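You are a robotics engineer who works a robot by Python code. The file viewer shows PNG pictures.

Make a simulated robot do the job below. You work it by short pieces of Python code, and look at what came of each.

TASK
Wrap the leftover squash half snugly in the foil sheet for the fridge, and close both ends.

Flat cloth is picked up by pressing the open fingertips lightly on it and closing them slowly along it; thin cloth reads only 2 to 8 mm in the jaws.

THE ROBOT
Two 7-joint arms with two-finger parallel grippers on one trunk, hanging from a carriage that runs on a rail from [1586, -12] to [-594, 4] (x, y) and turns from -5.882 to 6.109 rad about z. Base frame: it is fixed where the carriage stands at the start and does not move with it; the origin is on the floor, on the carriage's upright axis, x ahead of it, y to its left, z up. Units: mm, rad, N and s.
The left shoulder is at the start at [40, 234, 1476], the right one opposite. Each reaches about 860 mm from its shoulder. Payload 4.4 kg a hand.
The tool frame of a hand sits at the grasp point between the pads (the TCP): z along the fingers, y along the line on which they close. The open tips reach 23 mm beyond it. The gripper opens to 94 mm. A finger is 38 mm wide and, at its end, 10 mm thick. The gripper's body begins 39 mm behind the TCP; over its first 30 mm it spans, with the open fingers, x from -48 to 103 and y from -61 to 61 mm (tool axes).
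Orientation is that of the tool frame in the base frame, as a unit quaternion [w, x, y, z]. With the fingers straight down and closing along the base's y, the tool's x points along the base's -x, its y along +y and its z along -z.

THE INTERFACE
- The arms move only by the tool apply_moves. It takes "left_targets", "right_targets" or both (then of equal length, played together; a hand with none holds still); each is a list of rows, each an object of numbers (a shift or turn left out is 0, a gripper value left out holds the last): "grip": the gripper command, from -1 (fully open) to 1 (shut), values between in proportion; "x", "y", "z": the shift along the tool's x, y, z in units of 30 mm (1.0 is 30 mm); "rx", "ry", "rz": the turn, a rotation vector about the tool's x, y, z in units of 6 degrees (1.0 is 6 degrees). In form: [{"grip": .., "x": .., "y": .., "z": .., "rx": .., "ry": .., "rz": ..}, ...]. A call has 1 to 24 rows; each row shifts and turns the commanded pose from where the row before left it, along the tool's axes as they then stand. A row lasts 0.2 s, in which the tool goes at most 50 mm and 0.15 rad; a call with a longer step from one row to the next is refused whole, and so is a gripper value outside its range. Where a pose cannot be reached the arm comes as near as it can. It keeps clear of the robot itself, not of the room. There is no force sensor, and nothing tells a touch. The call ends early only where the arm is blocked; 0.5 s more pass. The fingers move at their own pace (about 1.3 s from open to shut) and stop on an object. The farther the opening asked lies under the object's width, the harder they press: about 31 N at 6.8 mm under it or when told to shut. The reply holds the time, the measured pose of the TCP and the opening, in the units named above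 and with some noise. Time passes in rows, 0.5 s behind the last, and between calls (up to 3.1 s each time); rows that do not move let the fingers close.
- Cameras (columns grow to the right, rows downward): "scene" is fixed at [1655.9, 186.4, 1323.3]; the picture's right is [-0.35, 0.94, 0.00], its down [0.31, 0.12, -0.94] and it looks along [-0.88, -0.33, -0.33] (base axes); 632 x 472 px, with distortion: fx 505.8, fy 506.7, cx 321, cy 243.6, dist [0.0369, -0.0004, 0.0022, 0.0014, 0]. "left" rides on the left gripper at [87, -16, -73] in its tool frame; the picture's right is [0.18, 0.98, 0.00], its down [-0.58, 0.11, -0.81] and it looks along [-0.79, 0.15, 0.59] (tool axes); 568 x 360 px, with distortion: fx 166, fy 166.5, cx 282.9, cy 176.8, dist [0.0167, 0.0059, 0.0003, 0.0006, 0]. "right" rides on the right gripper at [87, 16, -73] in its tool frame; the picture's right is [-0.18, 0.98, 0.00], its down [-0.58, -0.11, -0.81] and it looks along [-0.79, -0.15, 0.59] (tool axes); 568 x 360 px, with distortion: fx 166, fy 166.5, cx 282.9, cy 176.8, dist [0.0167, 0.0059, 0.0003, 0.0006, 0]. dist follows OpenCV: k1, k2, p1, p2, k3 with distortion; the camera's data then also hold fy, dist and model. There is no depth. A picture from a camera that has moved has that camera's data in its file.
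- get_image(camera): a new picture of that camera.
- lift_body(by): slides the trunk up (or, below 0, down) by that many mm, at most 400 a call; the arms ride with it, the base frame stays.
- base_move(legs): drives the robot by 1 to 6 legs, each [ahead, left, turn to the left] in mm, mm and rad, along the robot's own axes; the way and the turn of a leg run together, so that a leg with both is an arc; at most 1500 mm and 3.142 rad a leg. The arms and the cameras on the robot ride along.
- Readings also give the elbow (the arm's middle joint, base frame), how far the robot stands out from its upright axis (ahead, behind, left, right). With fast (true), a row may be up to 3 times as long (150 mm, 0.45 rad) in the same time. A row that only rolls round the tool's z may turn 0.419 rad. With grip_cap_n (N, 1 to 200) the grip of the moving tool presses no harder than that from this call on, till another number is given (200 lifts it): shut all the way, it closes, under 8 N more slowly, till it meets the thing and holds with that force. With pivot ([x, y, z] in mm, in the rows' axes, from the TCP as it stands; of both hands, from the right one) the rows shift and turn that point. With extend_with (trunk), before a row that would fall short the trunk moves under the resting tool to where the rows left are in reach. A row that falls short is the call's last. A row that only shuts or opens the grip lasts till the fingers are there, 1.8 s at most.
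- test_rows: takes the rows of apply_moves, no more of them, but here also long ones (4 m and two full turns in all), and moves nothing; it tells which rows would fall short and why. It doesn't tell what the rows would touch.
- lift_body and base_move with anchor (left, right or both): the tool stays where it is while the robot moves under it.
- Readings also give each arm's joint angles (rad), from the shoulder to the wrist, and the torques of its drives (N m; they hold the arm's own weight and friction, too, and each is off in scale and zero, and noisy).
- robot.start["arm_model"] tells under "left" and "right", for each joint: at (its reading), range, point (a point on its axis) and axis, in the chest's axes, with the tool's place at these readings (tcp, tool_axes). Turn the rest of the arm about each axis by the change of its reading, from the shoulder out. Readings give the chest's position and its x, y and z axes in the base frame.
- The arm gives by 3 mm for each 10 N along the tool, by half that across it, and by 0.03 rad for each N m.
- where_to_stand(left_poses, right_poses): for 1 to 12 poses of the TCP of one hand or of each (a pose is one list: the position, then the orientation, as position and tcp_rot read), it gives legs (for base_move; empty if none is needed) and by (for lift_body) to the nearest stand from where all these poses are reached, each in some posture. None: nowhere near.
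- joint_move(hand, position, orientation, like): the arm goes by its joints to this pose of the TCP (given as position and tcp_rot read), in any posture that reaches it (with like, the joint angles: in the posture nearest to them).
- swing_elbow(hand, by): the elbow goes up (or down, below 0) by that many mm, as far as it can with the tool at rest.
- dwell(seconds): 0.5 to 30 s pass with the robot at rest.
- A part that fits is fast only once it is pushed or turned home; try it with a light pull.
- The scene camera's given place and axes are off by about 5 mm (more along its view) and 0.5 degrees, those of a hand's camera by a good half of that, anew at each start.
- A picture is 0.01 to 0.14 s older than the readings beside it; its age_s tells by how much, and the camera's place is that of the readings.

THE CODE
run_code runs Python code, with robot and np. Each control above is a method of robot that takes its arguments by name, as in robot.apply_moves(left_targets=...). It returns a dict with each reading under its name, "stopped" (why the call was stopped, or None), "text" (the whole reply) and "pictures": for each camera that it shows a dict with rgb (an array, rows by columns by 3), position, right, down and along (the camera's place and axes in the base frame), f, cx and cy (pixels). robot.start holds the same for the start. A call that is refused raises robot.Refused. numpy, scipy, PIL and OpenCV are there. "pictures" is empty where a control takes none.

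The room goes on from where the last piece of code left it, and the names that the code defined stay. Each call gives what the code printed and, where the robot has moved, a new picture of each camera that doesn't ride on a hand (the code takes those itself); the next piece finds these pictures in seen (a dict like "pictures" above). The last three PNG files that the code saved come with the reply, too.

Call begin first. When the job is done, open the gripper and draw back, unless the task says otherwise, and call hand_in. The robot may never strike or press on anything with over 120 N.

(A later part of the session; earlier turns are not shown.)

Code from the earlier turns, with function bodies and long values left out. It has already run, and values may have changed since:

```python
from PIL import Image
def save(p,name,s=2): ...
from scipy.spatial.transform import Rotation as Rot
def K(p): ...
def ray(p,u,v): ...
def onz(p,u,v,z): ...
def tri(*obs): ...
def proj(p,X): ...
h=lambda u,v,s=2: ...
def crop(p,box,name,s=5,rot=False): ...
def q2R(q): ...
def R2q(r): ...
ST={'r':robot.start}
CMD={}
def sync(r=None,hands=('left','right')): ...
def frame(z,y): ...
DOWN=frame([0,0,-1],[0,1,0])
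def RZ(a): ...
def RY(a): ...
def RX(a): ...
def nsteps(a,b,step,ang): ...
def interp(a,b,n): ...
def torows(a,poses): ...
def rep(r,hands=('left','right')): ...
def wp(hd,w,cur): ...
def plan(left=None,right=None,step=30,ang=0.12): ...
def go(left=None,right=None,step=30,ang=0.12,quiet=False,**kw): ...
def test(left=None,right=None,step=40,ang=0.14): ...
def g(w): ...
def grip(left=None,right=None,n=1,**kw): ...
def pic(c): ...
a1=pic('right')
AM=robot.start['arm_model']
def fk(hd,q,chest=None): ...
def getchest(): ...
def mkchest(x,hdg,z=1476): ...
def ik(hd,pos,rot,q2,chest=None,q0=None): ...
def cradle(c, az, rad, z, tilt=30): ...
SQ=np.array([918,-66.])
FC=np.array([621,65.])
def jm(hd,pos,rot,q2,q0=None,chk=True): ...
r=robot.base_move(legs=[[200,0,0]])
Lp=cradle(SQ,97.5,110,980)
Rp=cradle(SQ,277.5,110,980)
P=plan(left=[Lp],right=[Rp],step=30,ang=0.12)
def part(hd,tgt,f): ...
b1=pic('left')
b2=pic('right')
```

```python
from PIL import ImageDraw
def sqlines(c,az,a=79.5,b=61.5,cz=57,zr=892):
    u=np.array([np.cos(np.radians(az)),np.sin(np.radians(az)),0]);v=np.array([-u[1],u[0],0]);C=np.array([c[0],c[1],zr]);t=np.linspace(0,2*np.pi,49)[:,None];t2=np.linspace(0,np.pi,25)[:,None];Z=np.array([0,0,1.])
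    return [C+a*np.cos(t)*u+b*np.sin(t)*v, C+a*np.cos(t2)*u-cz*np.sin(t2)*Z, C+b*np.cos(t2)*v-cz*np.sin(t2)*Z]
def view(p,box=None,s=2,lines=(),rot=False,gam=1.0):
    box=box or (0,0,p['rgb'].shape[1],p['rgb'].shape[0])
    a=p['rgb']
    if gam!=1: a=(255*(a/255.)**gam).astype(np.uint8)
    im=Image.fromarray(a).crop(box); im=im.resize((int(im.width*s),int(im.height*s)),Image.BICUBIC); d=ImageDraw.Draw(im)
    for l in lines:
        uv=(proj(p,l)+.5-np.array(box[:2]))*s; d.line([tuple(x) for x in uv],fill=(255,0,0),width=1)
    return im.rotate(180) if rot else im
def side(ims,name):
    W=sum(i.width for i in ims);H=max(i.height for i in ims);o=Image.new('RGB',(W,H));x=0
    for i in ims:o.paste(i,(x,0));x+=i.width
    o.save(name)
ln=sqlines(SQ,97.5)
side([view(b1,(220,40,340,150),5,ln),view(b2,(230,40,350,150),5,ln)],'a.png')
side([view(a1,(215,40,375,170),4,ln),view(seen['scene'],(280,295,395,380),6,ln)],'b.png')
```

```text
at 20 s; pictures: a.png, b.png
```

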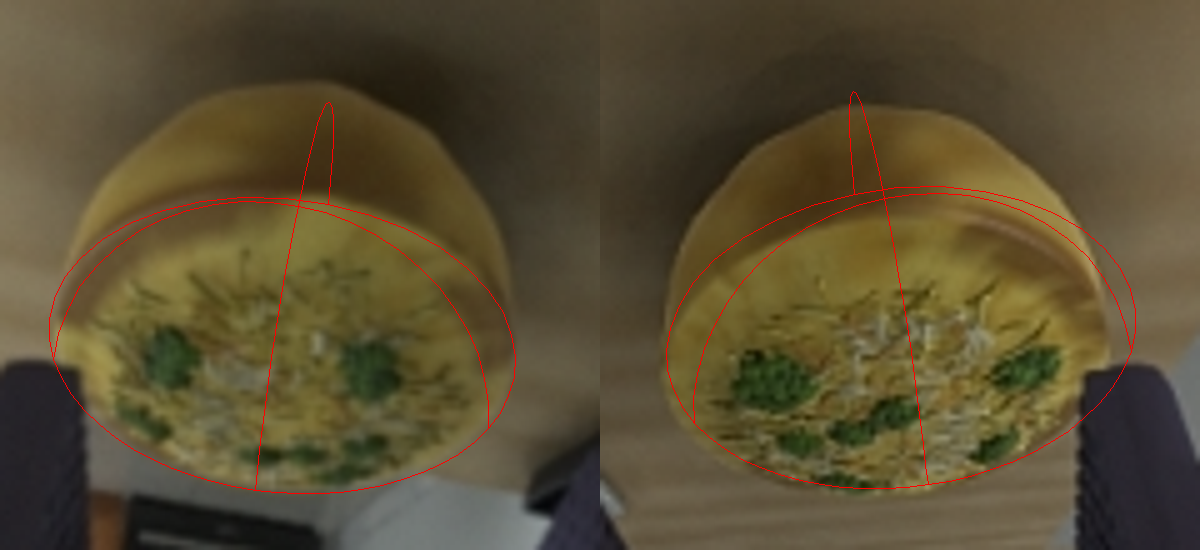

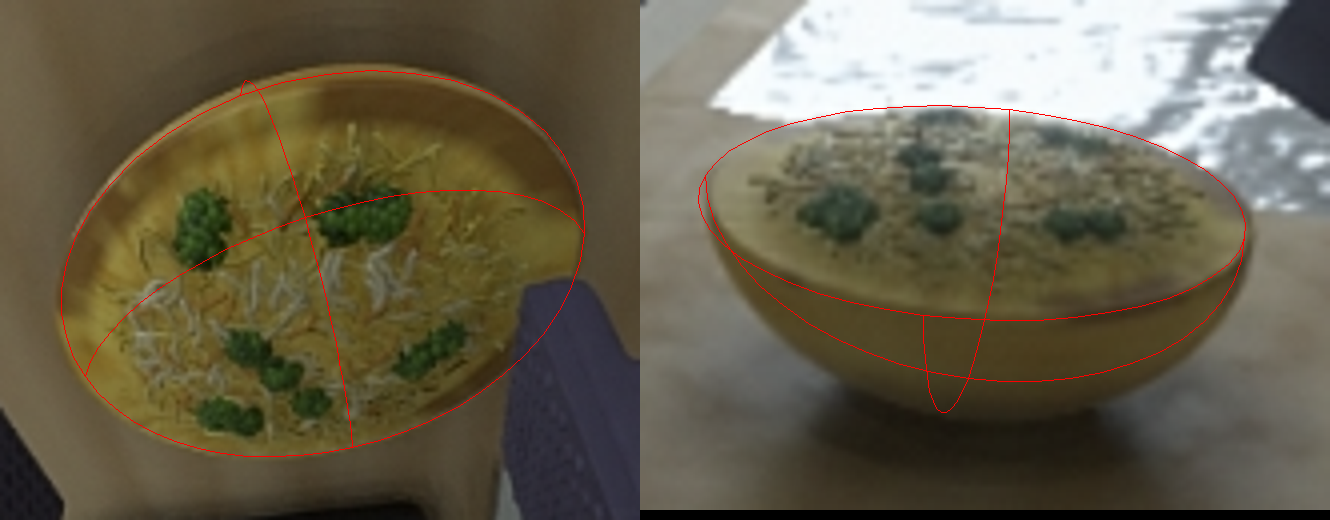

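```python
SQ=np.array([918.5,-65.])
def both(c,az,rad,z,**kw): return go(left=[cradle(c,az,rad,z)],right=[cradle(c,az+180,rad,z)],**kw)
both(SQ,97.5,110,900)
both(SQ,97.5,110,875,step=10)
r=both(SQ,97.5,92,875,step=6)
print(r['left_joint torques'],r['right_joint torques'])
b1=pic('left'); b2=pic('right')
side([view(b1,(130,0,430,220),2.2,rot=True,gam=.7),view(b2,(130,0,430,220),2.2,rot=True,gam=.7)],'a.png')
view(pic('scene'),(200,220,520,420),4).save('s.png')
```

```text
left [905.8  44.  900.3] err [ 1.7 -0.1  0.3] aerr 0.3 w 70.0 q [ 0.28  0.17 -0.64  1.26  0.76 -1.1  -1.05] elb [ 616.  276. 1126.]
right [ 931.4 -173.5  899.9] err [-1.5  0.6 -0.1] aerr 0.2 w 69.8 q [ 0.49  0.45 -0.91  1.11  1.27 -1.07 -1.45] elb [ 671. -377. 1177.]
left [904.7  42.9 875.5] err [ 0.6 -1.2  0.5] aerr 0.3 w 70.0 q [ 0.29  0.15 -0.64  1.16  0.78 -1.03 -1.11] elb [ 620.  267. 1126.]
right [ 931.8 -174.3  873.9] err [-1.1 -0.2 -1.1] aerr 0.2 w 69.8 q [ 0.5   0.4  -0.9   0.99  1.29 -1.04 -1.53] elb [ 676. -364. 1172.]
left [907.4  24.9 874.5] err [ 0.9 -1.3 -0.5] aerr 0.3 w 70.0 q [ 0.31  0.12 -0.65  1.12  0.76 -1.02 -1.09] elb [ 627.  255. 1127.]
right [ 928.5 -155.2  874.1] err [-2.   1.  -0.9] aerr 0.2 w 69.8 q [ 0.49  0.38 -0.91  1.    1.26 -1.03 -1.5 ] elb [ 678. -353. 1171.]
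[11.45, -2.52, 4.38, 9.6, 0.16, 0.2, 0.45] [14.82, 4.68, 2.98, 6.93, -0.02, -0.21, 0.05]
at 23 s; pictures: scene, a.png, s.png
```

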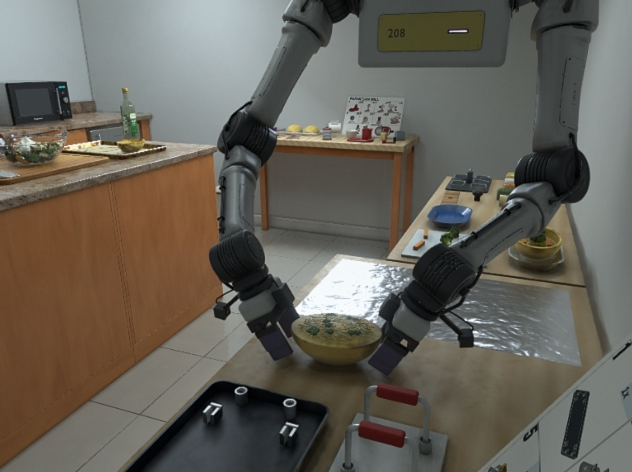

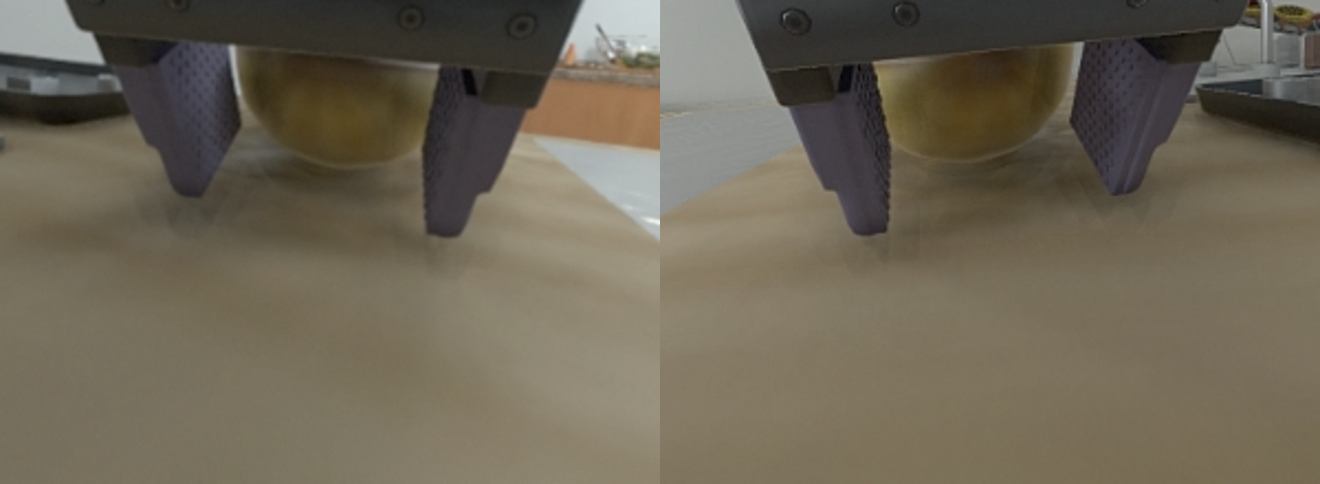

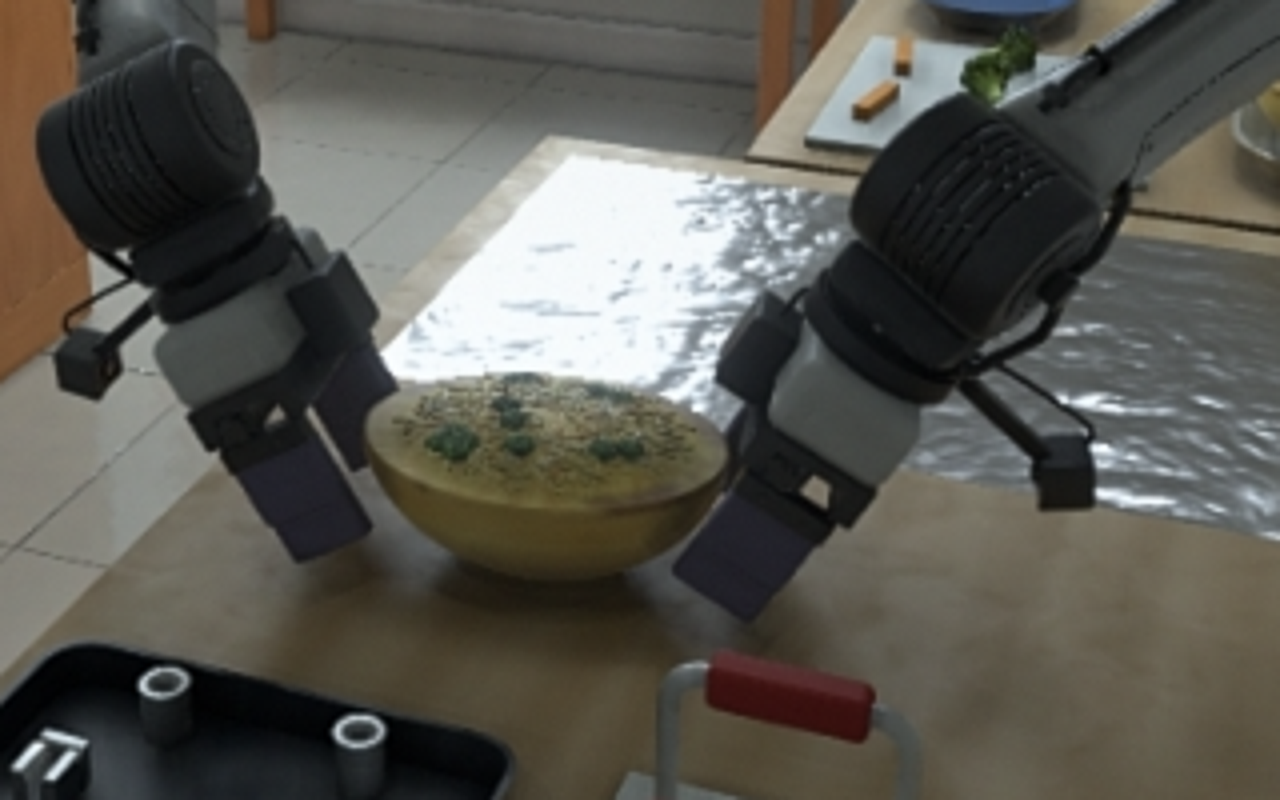

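```python
def jac(hd,q):
    p,Rm,_=fk(hd,q);J=np.zeros((6,7))
    for i in range(7):
        q2=np.array(q,float);q2[i]+=1e-4;p2,R2,_=fk(hd,q2);J[:3,i]=(p2-p)/1e-4/1000;J[3:,i]=(R2*Rm.inv()).as_rotvec()/1e-4
    return J
def tq(n=3):
    T={'left':[],'right':[]}
    for i in range(n):
        r=robot.dwell(seconds=0.5); ST['r']=r
        for k in T:T[k].append(r[k+'_joint torques'])
    return {k:np.mean(v,0) for k,v in T.items()}
def force(hd,t,t0):
    J=jac(hd,ST['r'][hd+'_joint angles'])[:3]; w=np.array([1,1,1,1,3,3,3.])
    return -np.linalg.lstsq(J.T*w[:,None],(t[hd]-t0[hd])*w,rcond=None)[0].round(1)  # force on the hand
t0=tq()
for rad in (88,86,84,82):
    r=both(SQ,97.5,rad,875,step=3,quiet=True); t=tq(2)
    print(rad,r['left_grip_width'],r['right_grip_width'],force('left',t,t0),force('right',t,t0),(np.array(r['left_position'])-CMD['left'][0]).round(1),(np.array(r['right_position'])-CMD['right'][0]).round(1))
    if min(r['left_grip_width'],r['right_grip_width'])>71: break
view(pic('scene'),(200,220,520,420),4).save('s.png')
```

```text
88 70.0 69.8 [0.1 0.1 0. ] [-0.1  0.1 -0.1] [0.1 0.7 0.6] [ 0.   1.3 -0.4]
86 70.0 69.8 [-0.1  0.6  0.2] [-0.1  0.4 -0.2] [ 1.4 -0.1 -0.5] [-2.1  0.9  0.4]
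84 70.1 69.8 [-0.7  1.8 -0.2] [-0.6 -1.   1. ] [ 0.5  0.8 -0.1] [ 0.2  0.1 -1.3]
82 70.1 69.9 [-1.5  3.  -0.6] [ 0.6 -2.3  0. ] [0.5 0.5 1.1] [ 0.4 -0.5 -0.2]
at 31 s; pictures: scene, s.png
```

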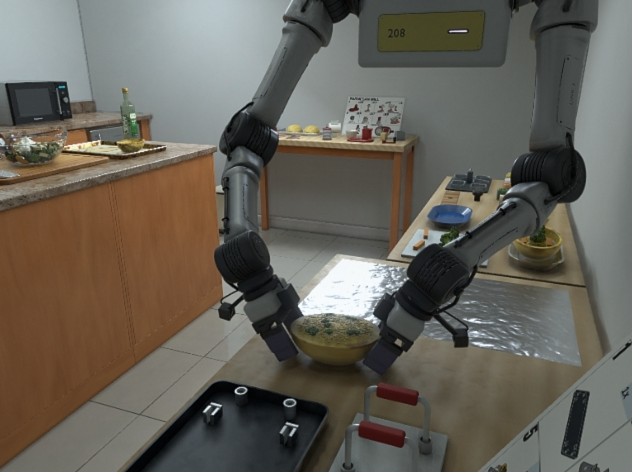

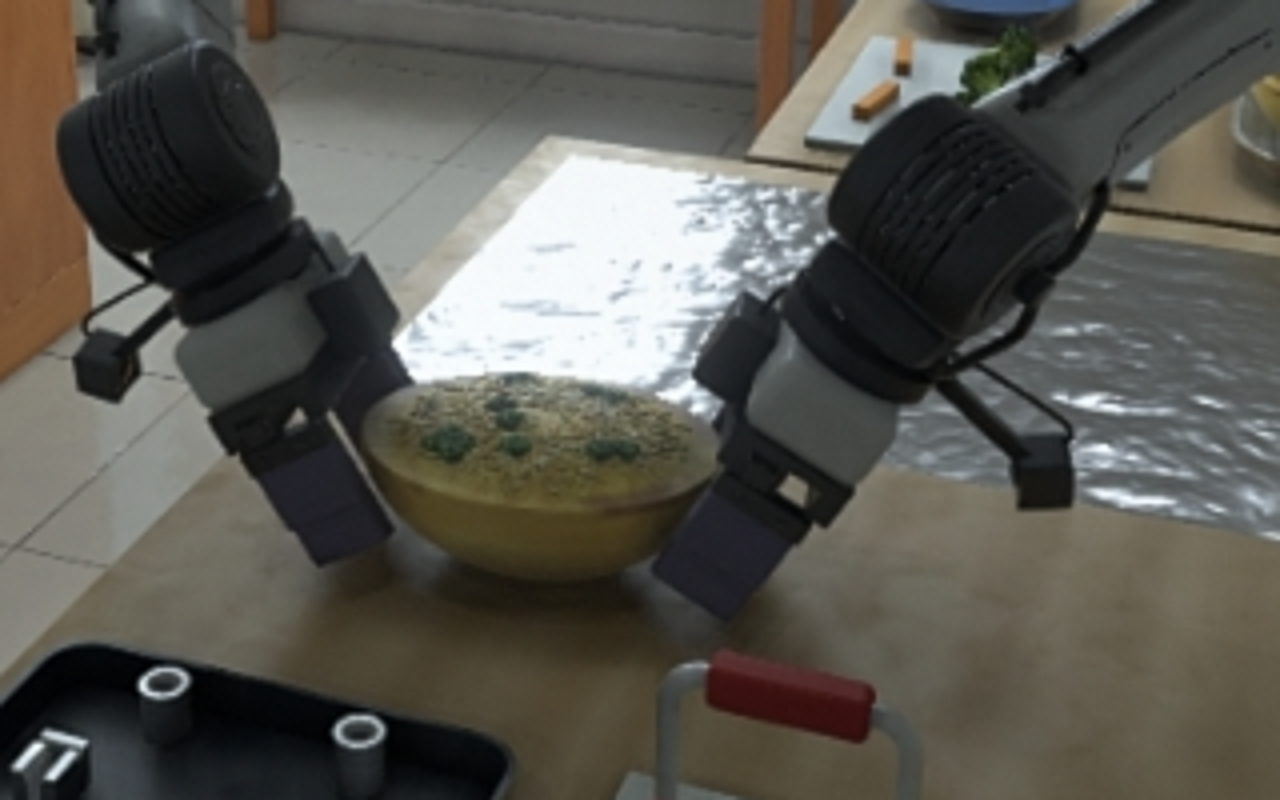

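```python
for rad in (80.5,79,78):
    r=both(SQ,97.5,rad,875,step=3,quiet=True); t=tq(2); fL=force('left',t,t0); fR=force('right',t,t0)
    print(rad,r['left_grip_width'],r['right_grip_width'],fL,fR)
    if fL[1]-fR[1]>16: break
RAD=rad
r=both(SQ,97.5,RAD,895,step=4); t=tq(2); print(force('left',t,t0),force('right',t,t0))
view(pic('scene'),(200,220,520,420),4).save('s.png')
```

```text
80.5 70.4 70.3 [-1.9  5.9 -0.2] [-0.5 -5.5  1.3]
79 70.4 70.6 [-2.3  9.6  0.8] [ 1.  -8.2  0.7]
left [909.6  16.9 894.2] err [ 1.4  3.6 -0.8] aerr 0.4 w 70.5 q [ 0.3   0.11 -0.64  1.19  0.72 -1.08 -1.05] elb [ 626.  253. 1126.]
right [ 929.3 -147.   893.7] err [ 0.5 -3.7 -1.3] aerr 0.3 w 70.7 q [ 0.49  0.41 -0.92  1.11  1.23 -1.06 -1.4 ] elb [ 675. -362. 1173.]
[-2.2  8.9 -2. ] [ 1.7 -8.5 -1.5]
at 37 s; pictures: scene, s.png
```

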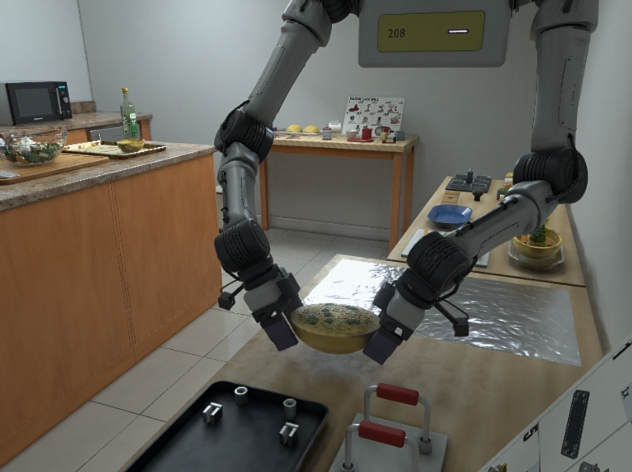

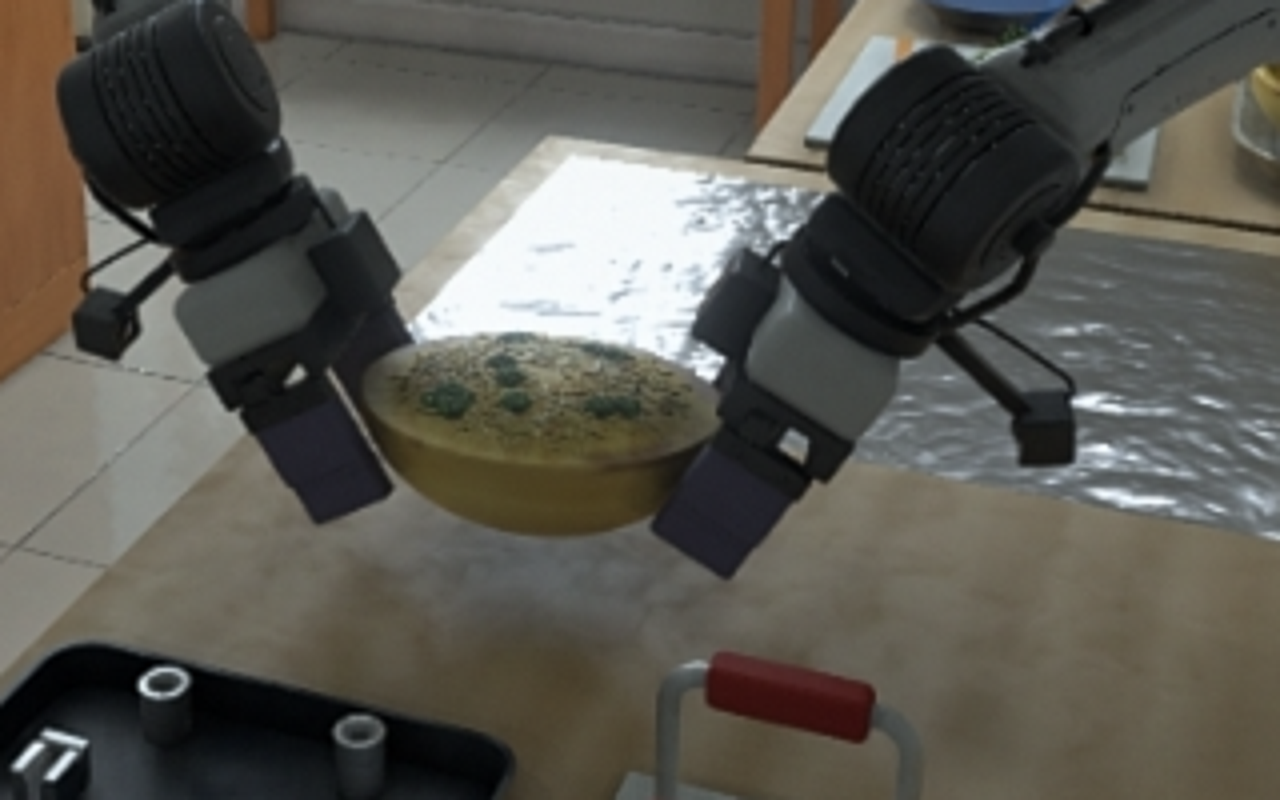

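```python
def simpath(hd,poses,q=None,chest=None):
    q=np.array(q if q is not None else ST['r'][hd+'_joint angles'],float); out=[]
    for pos,rot in poses:
        for it in range(3):
            p,Rm,pts=fk(hd,q,chest);J=np.zeros((6,7))
            for i in range(7):
                q2=q.copy();q2[i]+=1e-4;p2,R2,_=fk(hd,q2,chest);J[:3,i]=(p2-p)/1e-4/1000;J[3:,i]=(R2*Rm.inv()).as_rotvec()/1e-4
            e=np.r_[(pos-p)/1000,(rot*Rm.inv()).as_rotvec()]
            q=q+J.T@np.linalg.solve(J@J.T+1e-5*np.eye(6),e)
        out.append((q.copy(),fk(hd,q,chest)[2]))
    return out
N=32
def path(k):
    f=k/N; c=SQ+(FC-SQ)*f; az=97.5+82.5*f; return c,az
PL=[cradle(path(k)[0],path(k)[1],RAD,900) for k in range(0,N+1)]
PR=[cradle(path(k)[0],path(k)[1]+180,RAD,900) for k in range(0,N+1)]
for hd,P in (('left',PL),('right',PR)):
    o=simpath(hd,P)
    for q,pts in o[::8]: print(hd,q.round(2),pts[3].round())
test(left=PL[::2],right=PR[::2])
```

```text
left [ 0.3   0.1  -0.64  1.21  0.72 -1.09 -1.04] [ 625.  252. 1126.]
left [-0.06  0.16 -0.56  1.61  0.4  -1.03 -0.62] [ 495.  276. 1103.]
left [-0.41  0.08 -0.45  1.82  0.06 -0.91 -0.33] [ 367.  248. 1122.]
left [-0.73 -0.11 -0.32  1.89 -0.25 -0.7  -0.11] [ 264.  181. 1180.]
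left [-0.98 -0.38 -0.16  1.87 -0.48 -0.4   0.07] [ 219.   87. 1259.]
right [ 0.49  0.41 -0.92  1.13  1.23 -1.06 -1.39] [ 675. -362. 1174.]
right [ 0.5   0.38 -1.03  1.19  1.22 -1.18 -1.57] [ 677. -350. 1170.]
right [ 0.52  0.31 -1.16  1.25  1.18 -1.29 -1.71] [ 682. -325. 1165.]
right [ 0.53  0.21 -1.31  1.27  1.12 -1.39 -1.83] [ 685. -284. 1158.]
right [ 0.52  0.05 -1.47  1.25  1.05 -1.47 -1.94] [ 681. -226. 1153.]
left every row is in reach
right every row is in reach
at 37 s; pictures: scene
```

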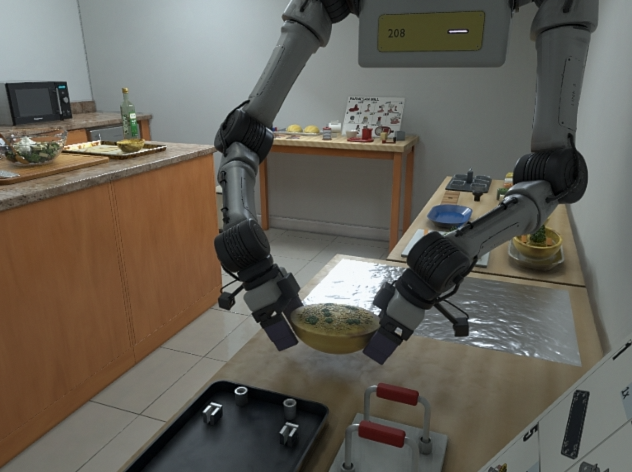

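```python
go(left=[PL[0]],right=[PR[0]],step=5,quiet=True)
for i in range(0,24,8):
    r=go(left=PL[i+1:i+9],right=PR[i+1:i+9],step=10)
    if r['left_elbow'][1]>305: print('elbow!'); break
print(i)
view(pic('scene'),(200,150,600,400),3).save('s.png')
```

```text
left [805.1  41.8 899.8] err [-1.8  4.6 -0.2] aerr 0.5 w 70.8 q [-0.06  0.18 -0.56  1.61  0.41 -1.03 -0.61] elb [ 497.  282. 1102.]
right [ 882.7 -104.5  899.1] err [ 1.3 -2.3 -0.9] aerr 0.5 w 70.8 q [ 0.5   0.38 -1.02  1.2   1.22 -1.18 -1.57] elb [ 678. -353. 1166.]
left [709.   52.9 900.1] err [-1.4  0.8  0.1] aerr 0.7 w 70.9 q [-0.41  0.09 -0.44  1.83  0.06 -0.92 -0.33] elb [ 367.  248. 1124.]
right [830.7 -56.1 899.6] err [ 1.6 -4.  -0.4] aerr 0.3 w 70.8 q [ 0.52  0.31 -1.15  1.24  1.17 -1.29 -1.71] elb [ 683. -325. 1162.]
left [619.5  60.5 899.6] err [-1.9  0.2 -0.4] aerr 0.6 w 70.9 q [-0.73 -0.1  -0.32  1.9  -0.24 -0.71 -0.11] elb [ 265.  181. 1179.]
right [772.2   1.3 900.7] err [ 2.9 -3.4  0.7] aerr 0.5 w 70.7 q [ 0.54  0.21 -1.32  1.28  1.12 -1.38 -1.82] elb [ 685. -287. 1163.]
16
at 48 s; pictures: scene, s.png
```

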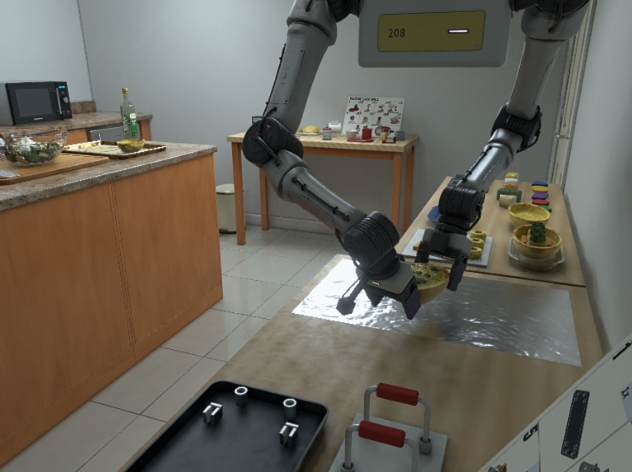

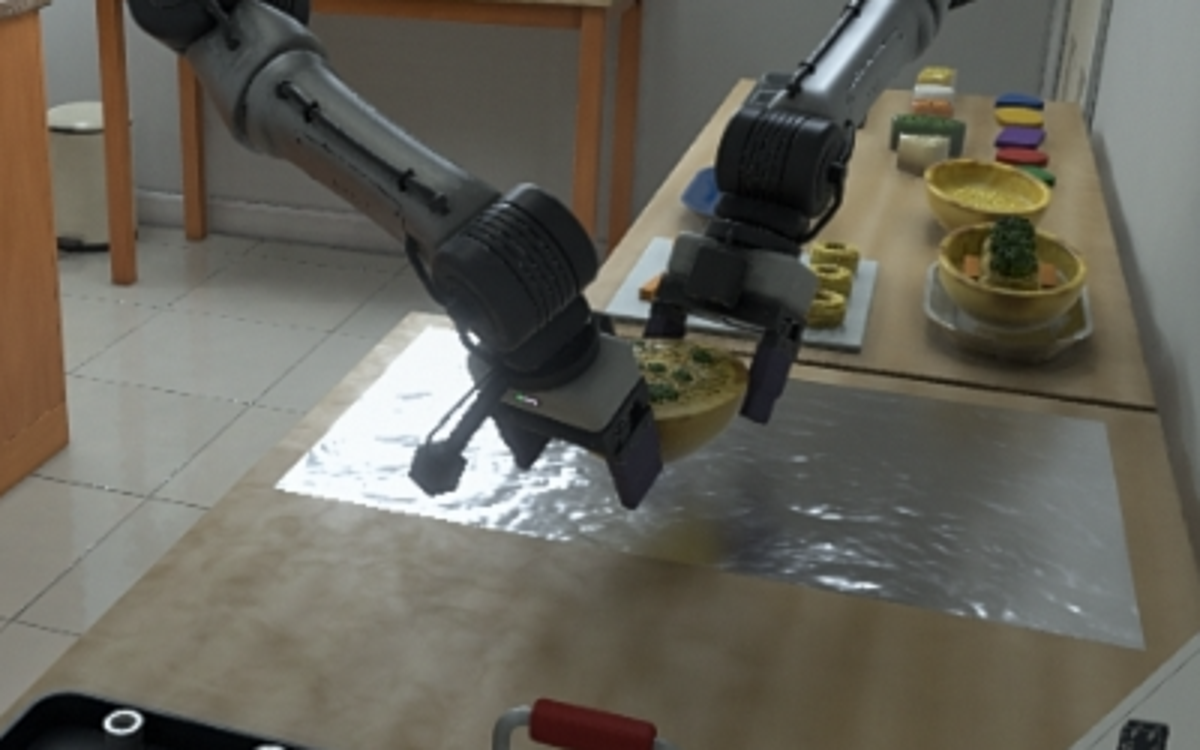

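```python
test(left=PL[25:],right=PR[25:])
r=go(left=PL[25:29],right=PR[25:29],step=8)
r=go(left=PL[29:],right=PR[29:],step=8)
b1=pic('left'); b2=pic('right')
side([view(b1,(60,0,500,220),1.5,rot=True,gam=.7),view(b2,(60,0,500,220),1.5,rot=True,gam=.7)],'a.png')
```

```text
left every row is in reach
right every row is in reach
left [578.4  62.7 900.2] err [-2.1 -0.2  0.2] aerr 0.4 w 70.8 q [-0.84 -0.15 -0.32  1.89 -0.47 -0.61  0.18] elb [ 232.  168. 1206.]
right [739.4  33.1 898.9] err [ 3.5 -1.5 -1.1] aerr 0.4 w 70.6 q [ 0.54  0.14 -1.4   1.27  1.09 -1.42 -1.89] elb [ 688. -257. 1156.]
left [540.2  63.2 899.9] err [-1.8 -1.8 -0.1] aerr 0.5 w 70.6 q [-0.94 -0.17 -0.34  1.88 -0.72 -0.55  0.52] elb [ 215.  159. 1233.]
right [703.1  63.8 899.3] err [ 3.1 -1.2 -0.7] aerr 0.6 w 70.7 q [ 0.53  0.06 -1.48  1.26  1.06 -1.46 -1.94] elb [ 686. -228. 1155.]
at 52 s; pictures: scene, a.png
```

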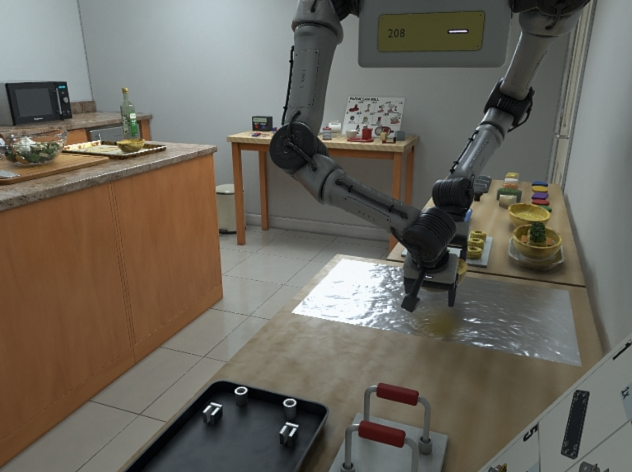

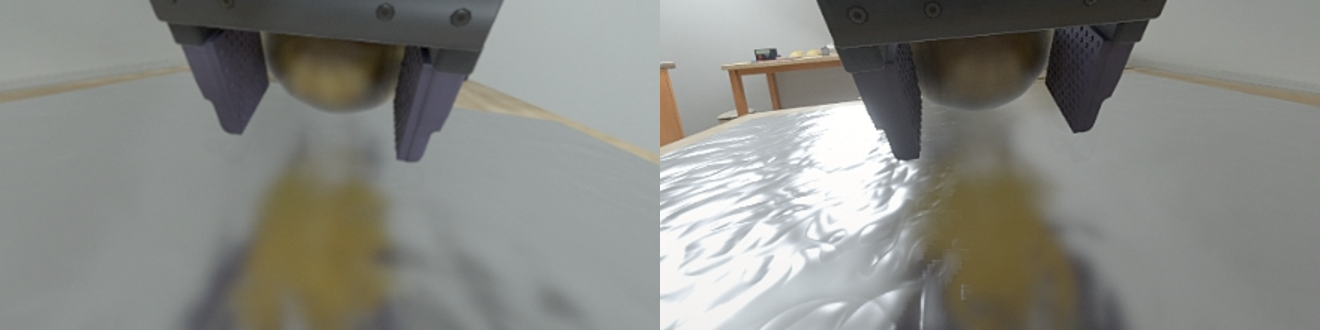

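```python
t0=tq(2)
both(FC,180,RAD,878,step=5); t=tq(2); print(force('left',t,t0),force('right',t,t0))
both(FC,180,RAD,875,step=2); t=tq(2); print(force('left',t,t0),force('right',t,t0))
both(FC,180,86,875,step=2)
grip(90,90)
both(FC,180,96,880,step=5)
both(FC,180,100,960,step=15)
b1=pic('left'); b2=pic('right')
ln=sqlines(FC,180)
side([view(b1,(60,0,500,220),1.5,ln,rot=True,gam=.7),view(b2,(60,0,500,220),1.5,ln,rot=True,gam=.7)],'a.png')
```

```text
left [539.3  64.1 879. ] err [-2.7 -0.9  1. ] aerr 0.5 w 70.6 q [-0.89 -0.14 -0.34  1.8  -0.77 -0.53  0.61] elb [ 222.  167. 1221.]
right [701.2  65.3 877.2] err [ 1.2  0.3 -0.8] aerr 0.6 w 70.9 q [ 0.52  0.03 -1.48  1.16  1.05 -1.42 -1.99] elb [ 678. -217. 1149.]
[ 0.4 -0.3  1.5] [-1.   0.5 -0.7]
left [540.   64.2 876.5] err [-2.  -0.8  1.5] aerr 0.6 w 70.6 q [-0.89 -0.15 -0.34  1.78 -0.77 -0.52  0.62] elb [ 226.  165. 1217.]
right [702.1  64.  874. ] err [ 2.1 -1.  -1. ] aerr 0.7 w 70.9 q [ 0.51  0.03 -1.48  1.15  1.05 -1.41 -2.  ] elb [ 679. -214. 1151.]
[ 0.2 -0.1  1.7] [-0.5 -0.3  1.1]
left [536.4  63.2 876.3] err [ 1.4 -1.8  1.3] aerr 0.4 w 70.3 q [-0.89 -0.14 -0.35  1.78 -0.79 -0.52  0.64] elb [ 218.  167. 1221.]
right [706.1  65.6 874.4] err [-0.9  0.6 -0.6] aerr 0.6 w 69.9 q [ 0.52  0.02 -1.48  1.14  1.05 -1.41 -2.01] elb [ 680. -217. 1151.]
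left [536.5  63.2 876.3] err [ 1.5 -1.8  1.3] aerr 0.4 w 90.3 q [-0.89 -0.14 -0.35  1.78 -0.79 -0.52  0.64] elb [ 218.  167. 1221.]
right [706.2  65.6 874.4] err [-0.8  0.6 -0.6] aerr 0.6 w 90.0 q [ 0.52  0.02 -1.48  1.14  1.05 -1.41 -2.01] elb [ 682. -214. 1153.]
left [525.1  63.9 881.3] err [ 0.1 -1.1  1.3] aerr 0.4 w 90.3 q [-0.92 -0.14 -0.34  1.8  -0.81 -0.5   0.65] elb [ 214.  166. 1229.]
right [717.5  65.5 879.2] err [ 0.5  0.5 -0.8] aerr 0.6 w 90.0 q [ 0.53  0.02 -1.47  1.13  1.06 -1.42 -2.02] elb [ 685. -213. 1153.]
left [522.6  64.8 961.5] err [ 1.6 -0.2  1.5] aerr 0.4 w 90.3 q [-1.06 -0.12 -0.43  2.08 -0.76 -0.64  0.54] elb [ 180.  174. 1273.]
right [721.9  64.1 960.2] err [ 0.9 -0.9  0.2] aerr 0.4 w 90.0 q [ 0.59  0.1  -1.43  1.42  1.1  -1.58 -1.85] elb [ 708. -242. 1167.]
at 62 s; pictures: scene, a.png
```

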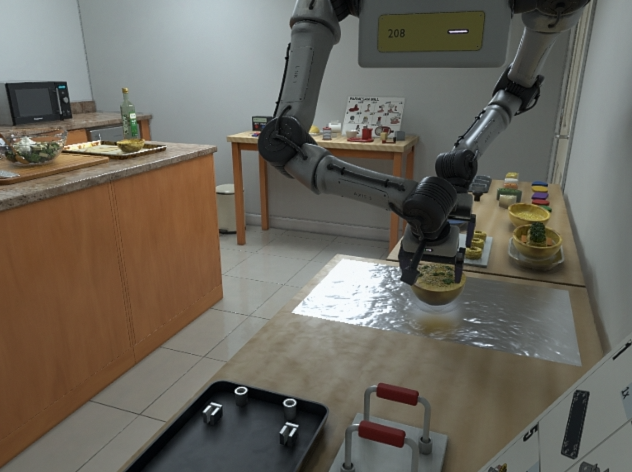

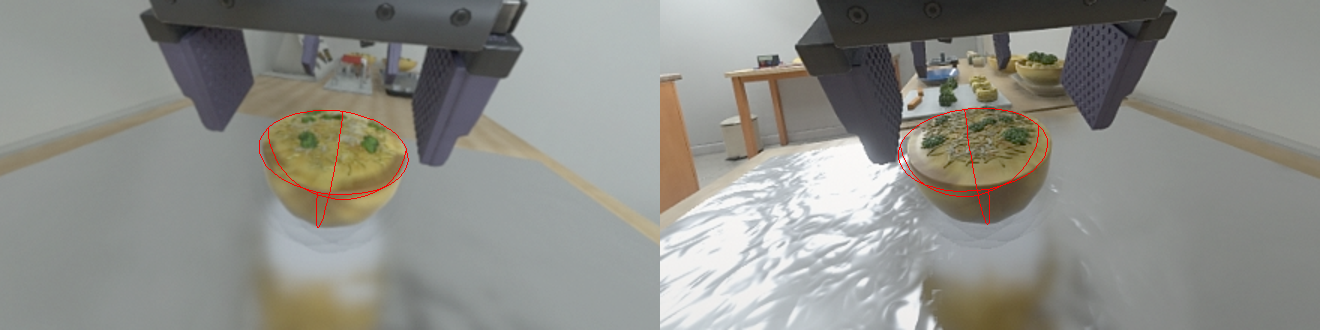

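```python
Rt=[cradle(FC,0,110,1000),(np.array([800,-180,1000.]),DOWN*Rot.identity())]
def chk(hd,W,step=30,ang=.12,every=4):
    P=plan(**{hd:W},step=step,ang=ang)[hd]; o=simpath(hd,P)
    lo,hi=np.array(AM[hd]['range']).T
    print(hd,'n',len(P),'max elb y',max(p[3][1] for q,p in o).round(),'max wrist y',max(p[5][1] for q,p in o).round(),'min margin',np.min([np.minimum(q-lo,hi-q) for q,p in o],0).round(2),'end',o[-1][0].round(2),o[-1][1][3].round())
# right: turn back by way of camera facing -y
Rt=[cradle(FC,0,110,1000),(np.array([780,-60,1000.]),RZ(90)*DOWN),(np.array([820,-180,1000.]),DOWN)]
Lt=[cradle(FC,180,110,990),(np.array([620,150,1010.]),DOWN),(np.array([780,220,1010.]),DOWN)]
chk('right',Rt);chk('left',Lt)
test(left=Lt,right=Rt)
```

```text
right n 30 max elb y -243.0 max wrist y 65.0 min margin [1.27 0.5  1.15 0.6  1.71 0.26 1.18] end [ 0.12  0.41 -0.58  1.9   0.42 -1.75  0.67] [ 557. -372. 1132.]
left n 13 max elb y 221.0 max wrist y 220.0 min margin [0.03 0.29 2.1  0.18 2.07 0.12 2.47] end [-0.16 -0.03 -0.01  2.04 -0.03 -1.88 -0.  ] [ 461.  221. 1102.]
left every row is in reach
right every row is in reach
at 62 s; pictures: scene
```

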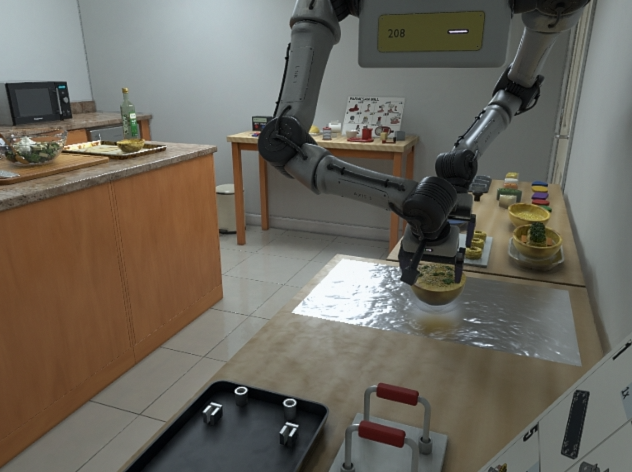

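```python
go(right=Rt); go(left=Lt)
r=robot.base_move(legs=[[-200,0,0]]); sync(r); rep(r)
CMD['left']=(CMD['left'][0],CMD['left'][1]); 
go(right=[([621,-176,930],DOWN)],left=[([600,240,1010],DOWN)])
b2=pic('right'); b1=pic('left')
view(b2,None,2,rot=True,gam=.8).save('r.png'); view(b1,None,2,rot=True,gam=.8).save('l.png')
view(pic('scene'),(270,200,610,400),4).save('s.png')
```

```text
right [ 820.2 -181.3  998.9] err [ 0.2 -1.3 -1.1] aerr 0.6 w 90.0 q [ 0.11  0.42 -0.58  1.91  0.42 -1.74  0.66] elb [ 557. -373. 1131.]
left [ 780.7  221.  1009.3] err [ 0.7  1.  -0.7] aerr 0.3 w 90.3 q [-0.16 -0.   -0.03  2.04  0.   -1.89  0.03] elb [ 463.  229. 1100.]
left [ 579.8  221.6 1011. ] err [0. 0. 0.] aerr 0.0 w 90.3 q [-0.16  0.   -0.03  2.05  0.   -1.89  0.03] elb [ 262.  230. 1099.]
right [ 618.6 -180.5  998.1] err [0. 0. 0.] aerr 0.0 w 90.0 q [ 0.11  0.42 -0.58  1.91  0.42 -1.74  0.66] elb [ 355. -370. 1132.]
left [ 600.3  240.  1010. ] err [0.3 0.  0. ] aerr 0.3 w 90.3 q [-0.1   0.02  0.    1.99  0.03 -1.89  0.01] elb [ 282.  241. 1101.]
right [ 620.8 -176.1  931.2] err [-0.2 -0.1  1.2] aerr 0.3 w 90.0 q [ 0.1   0.37 -0.62  1.7   0.36 -1.57  0.62] elb [ 348. -355. 1122.]
at 75 s; pictures: scene, r.png, l.png, s.png
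```

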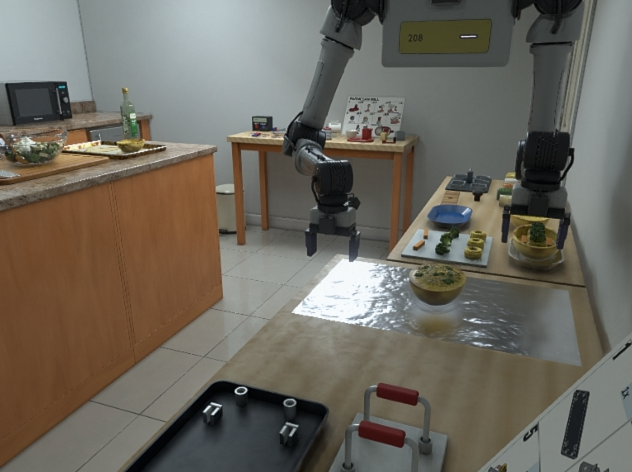

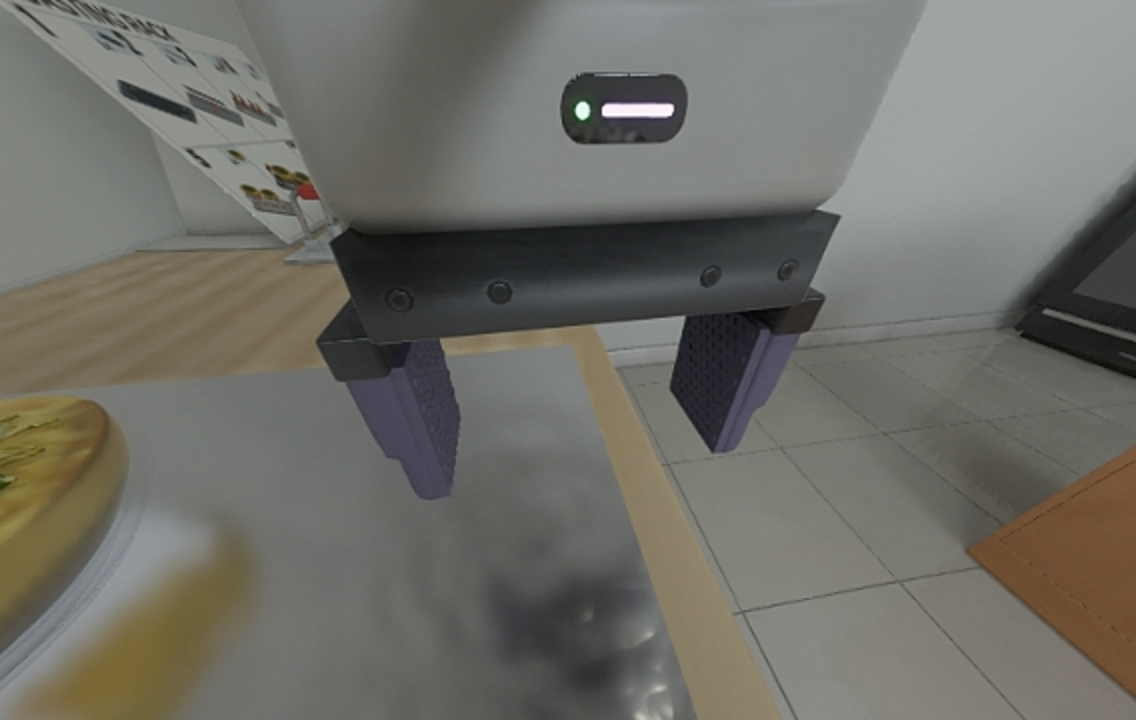

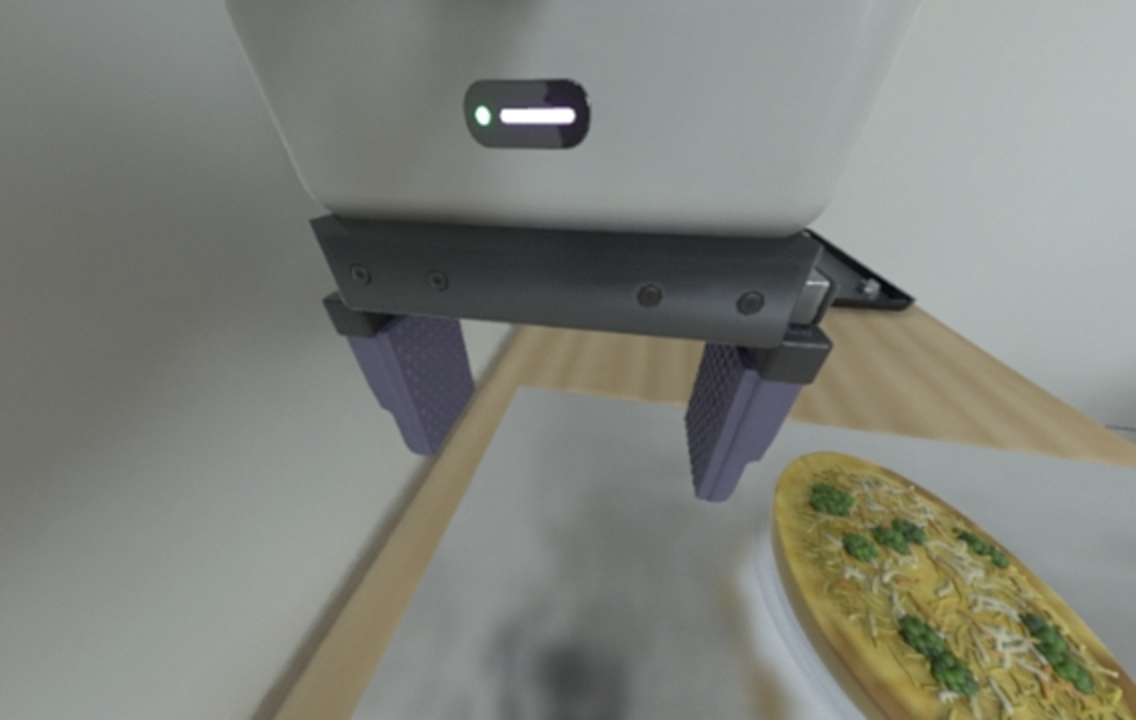

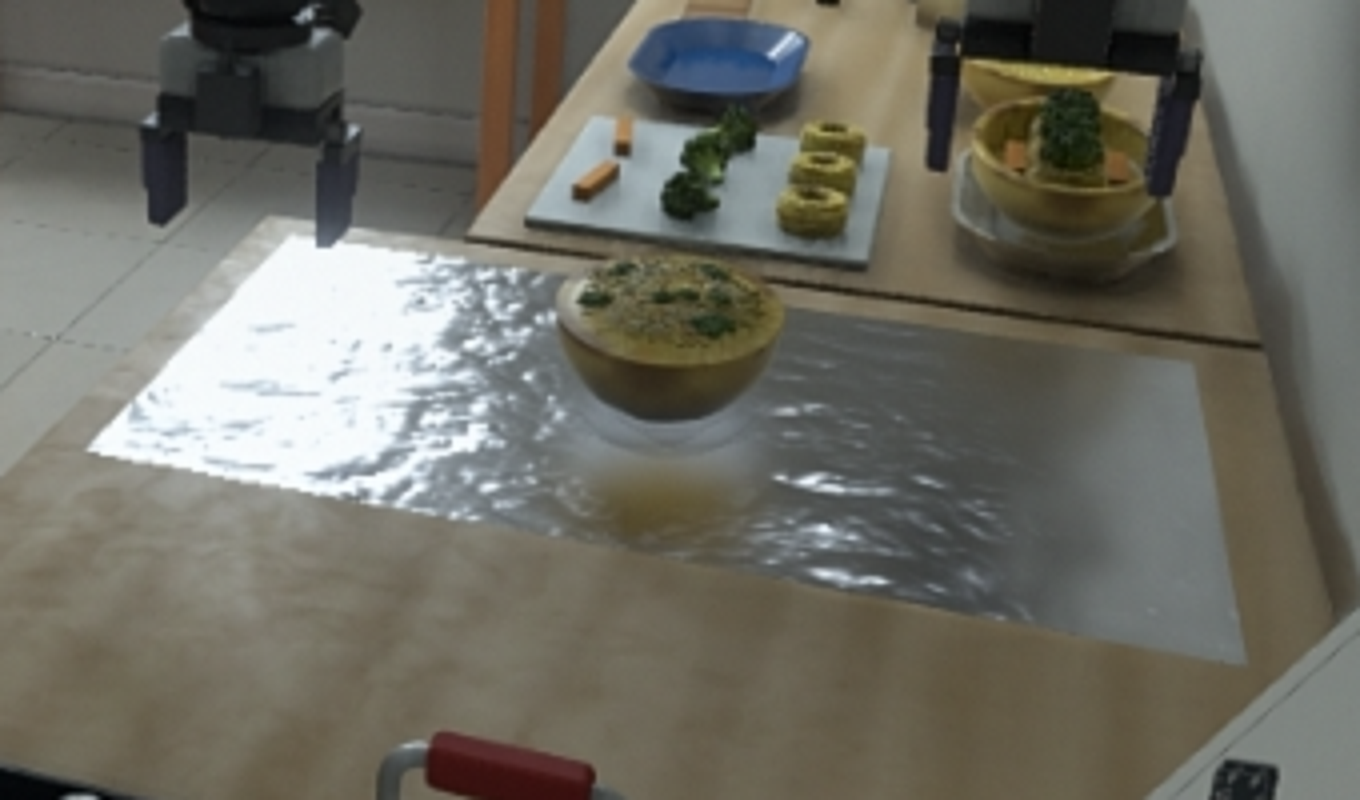

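```python
def hr(u,v,s=2): return h(568*s-1-u,360*s-1-v,s)
print(onz(b2,*hr(574,347),836),onz(b2,*hr(695,718),836),onz(b2,*hr(779,718),836))
print(onz(b1,*hr(518,387),836),onz(b1,*hr(353,718),836),onz(b1,*hr(274,718),836))
grip(right=56)
go(right=[[621,-168,868]],step=15)
t0=tq(2)
def touch(hd,dirv,fmax,maxd,st=1.0,t0=None,verbose=True):
    t0=t0 or tq(2); d=np.array(dirv,float); d/=np.linalg.norm(d); tot=0
    while tot<maxd-1e-6:
        r=go(**{hd:[CMD[hd][0]+d*st]},quiet=True); tot+=st; t={k:np.array(r[k+'_joint torques']) for k in ('left','right')}
        f=force(hd,t,t0)
        if verbose: print(CMD[hd][0].round(1),r[hd+'_position'],f)
        if -f@d>fmax: return True
    return False
touch('right',[0,0,-1],6,16,1.5,t0)
b2=pic('right'); view(b2,(100,0,480,200),3,rot=True,gam=.8).save('r.png')
```

```text
[ 784.0042074  -210.62670948  836.        ] [ 547.30042113 -206.27181725  836.        ] [ 542.61557906 -234.77553078  836.        ]
[787.06880823 334.78965381 836.        ] [525.53346236 336.4522706  836.        ] [519.52367632 374.97619181 836.        ]
right [ 621.  -176.1  931.2] err [ 0.  -0.1  1.2] aerr 0.3 w 56.0 q [ 0.1   0.37 -0.62  1.7   0.36 -1.57  0.62] elb [ 348. -355. 1122.]
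right [ 621.2 -168.1  869. ] err [ 0.2 -0.1  1. ] aerr 0.3 w 56.0 q [ 0.11  0.32 -0.65  1.49  0.32 -1.4   0.59] elb [ 352. -338. 1116.]
[ 621.  -168.   866.5] [619.2, -168.1, 868.3] [-1.4 -0.5  0.9]
[ 621. -168.  865.] [620.7, -169.0, 866.2] [-0.8 -0.5  0.4]
[ 621.  -168.   863.5] [621.3, -168.2, 864.9] [-0.2 -0.5  0.2]
[ 621. -168.  862.] [620.2, -167.3, 862.8] [-0.9  0.4  3. ]
[ 621.  -168.   860.5] [620.3, -167.3, 862.7] [-2.4 -0.5  5.6]
[ 621. -168.  859.] [620.4, -167.4, 862.7] [-3.3 -0.1 11.6]
at 82 s; pictures: scene, r.png
```

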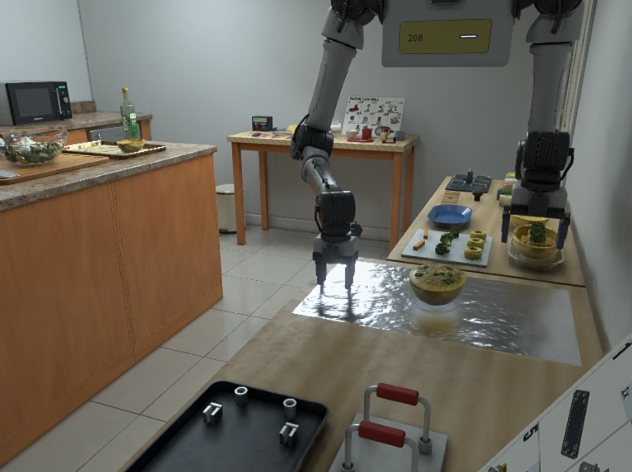

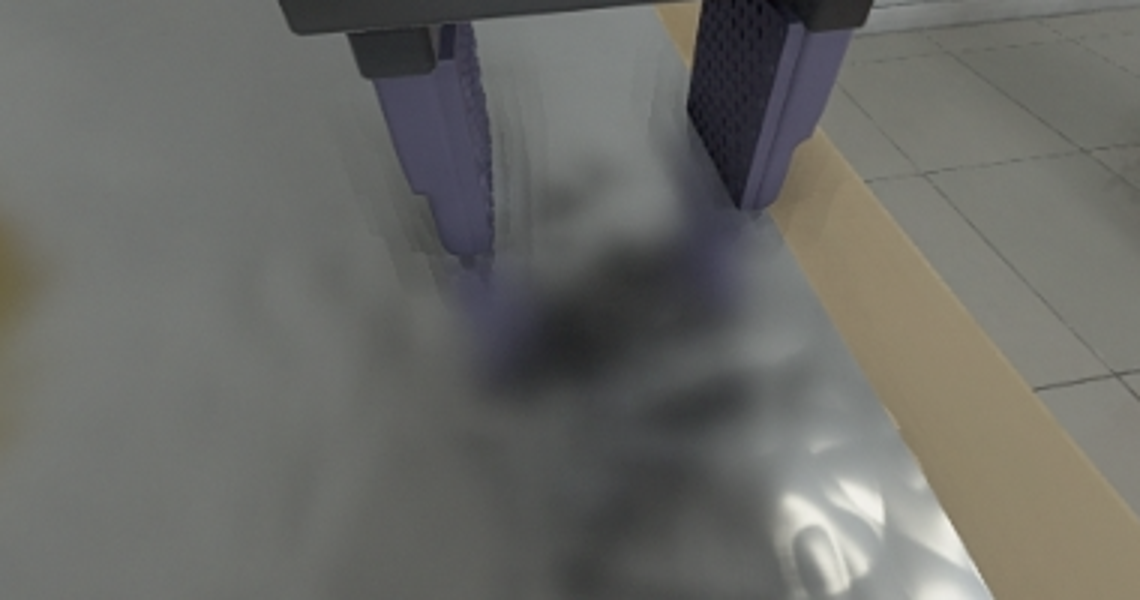

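```python
def gomix(hd,poses,widths,**kw):
    rows=torows(CMD[hd],poses)
    for rw,w in zip(rows,widths): rw['grip']=g(w)
    r=robot.apply_moves(**{hd+'_targets':rows},**kw); ST['r']=r; CMD[hd]=poses[-1]; rep(r,[hd]); return r
go(right=[[621,-168,860.2]],quiet=True)
ws=np.linspace(56,26,9)[1:]
gomix('right',[(np.array([621,-140-w/2,860.2]),DOWN) for w in ws],ws)
print(force('right',tq(1),t0))
b2=pic('right'); view(b2,(100,0,480,200),3,rot=True,gam=.8).save('r.png')
view(pic('scene'),(270,200,610,400),4).save('s.png')
```

```text
right [ 622.  -154.4  863.9] err [ 1.  -1.4  3.7] aerr 0.1 w 25.0 q [ 0.12  0.28 -0.66  1.46  0.3  -1.38  0.6 ] elb [ 358. -322. 1117.]
[ 0.2 -0.9  5.6]
at 85 s; pictures: scene, r.png, s.png
```

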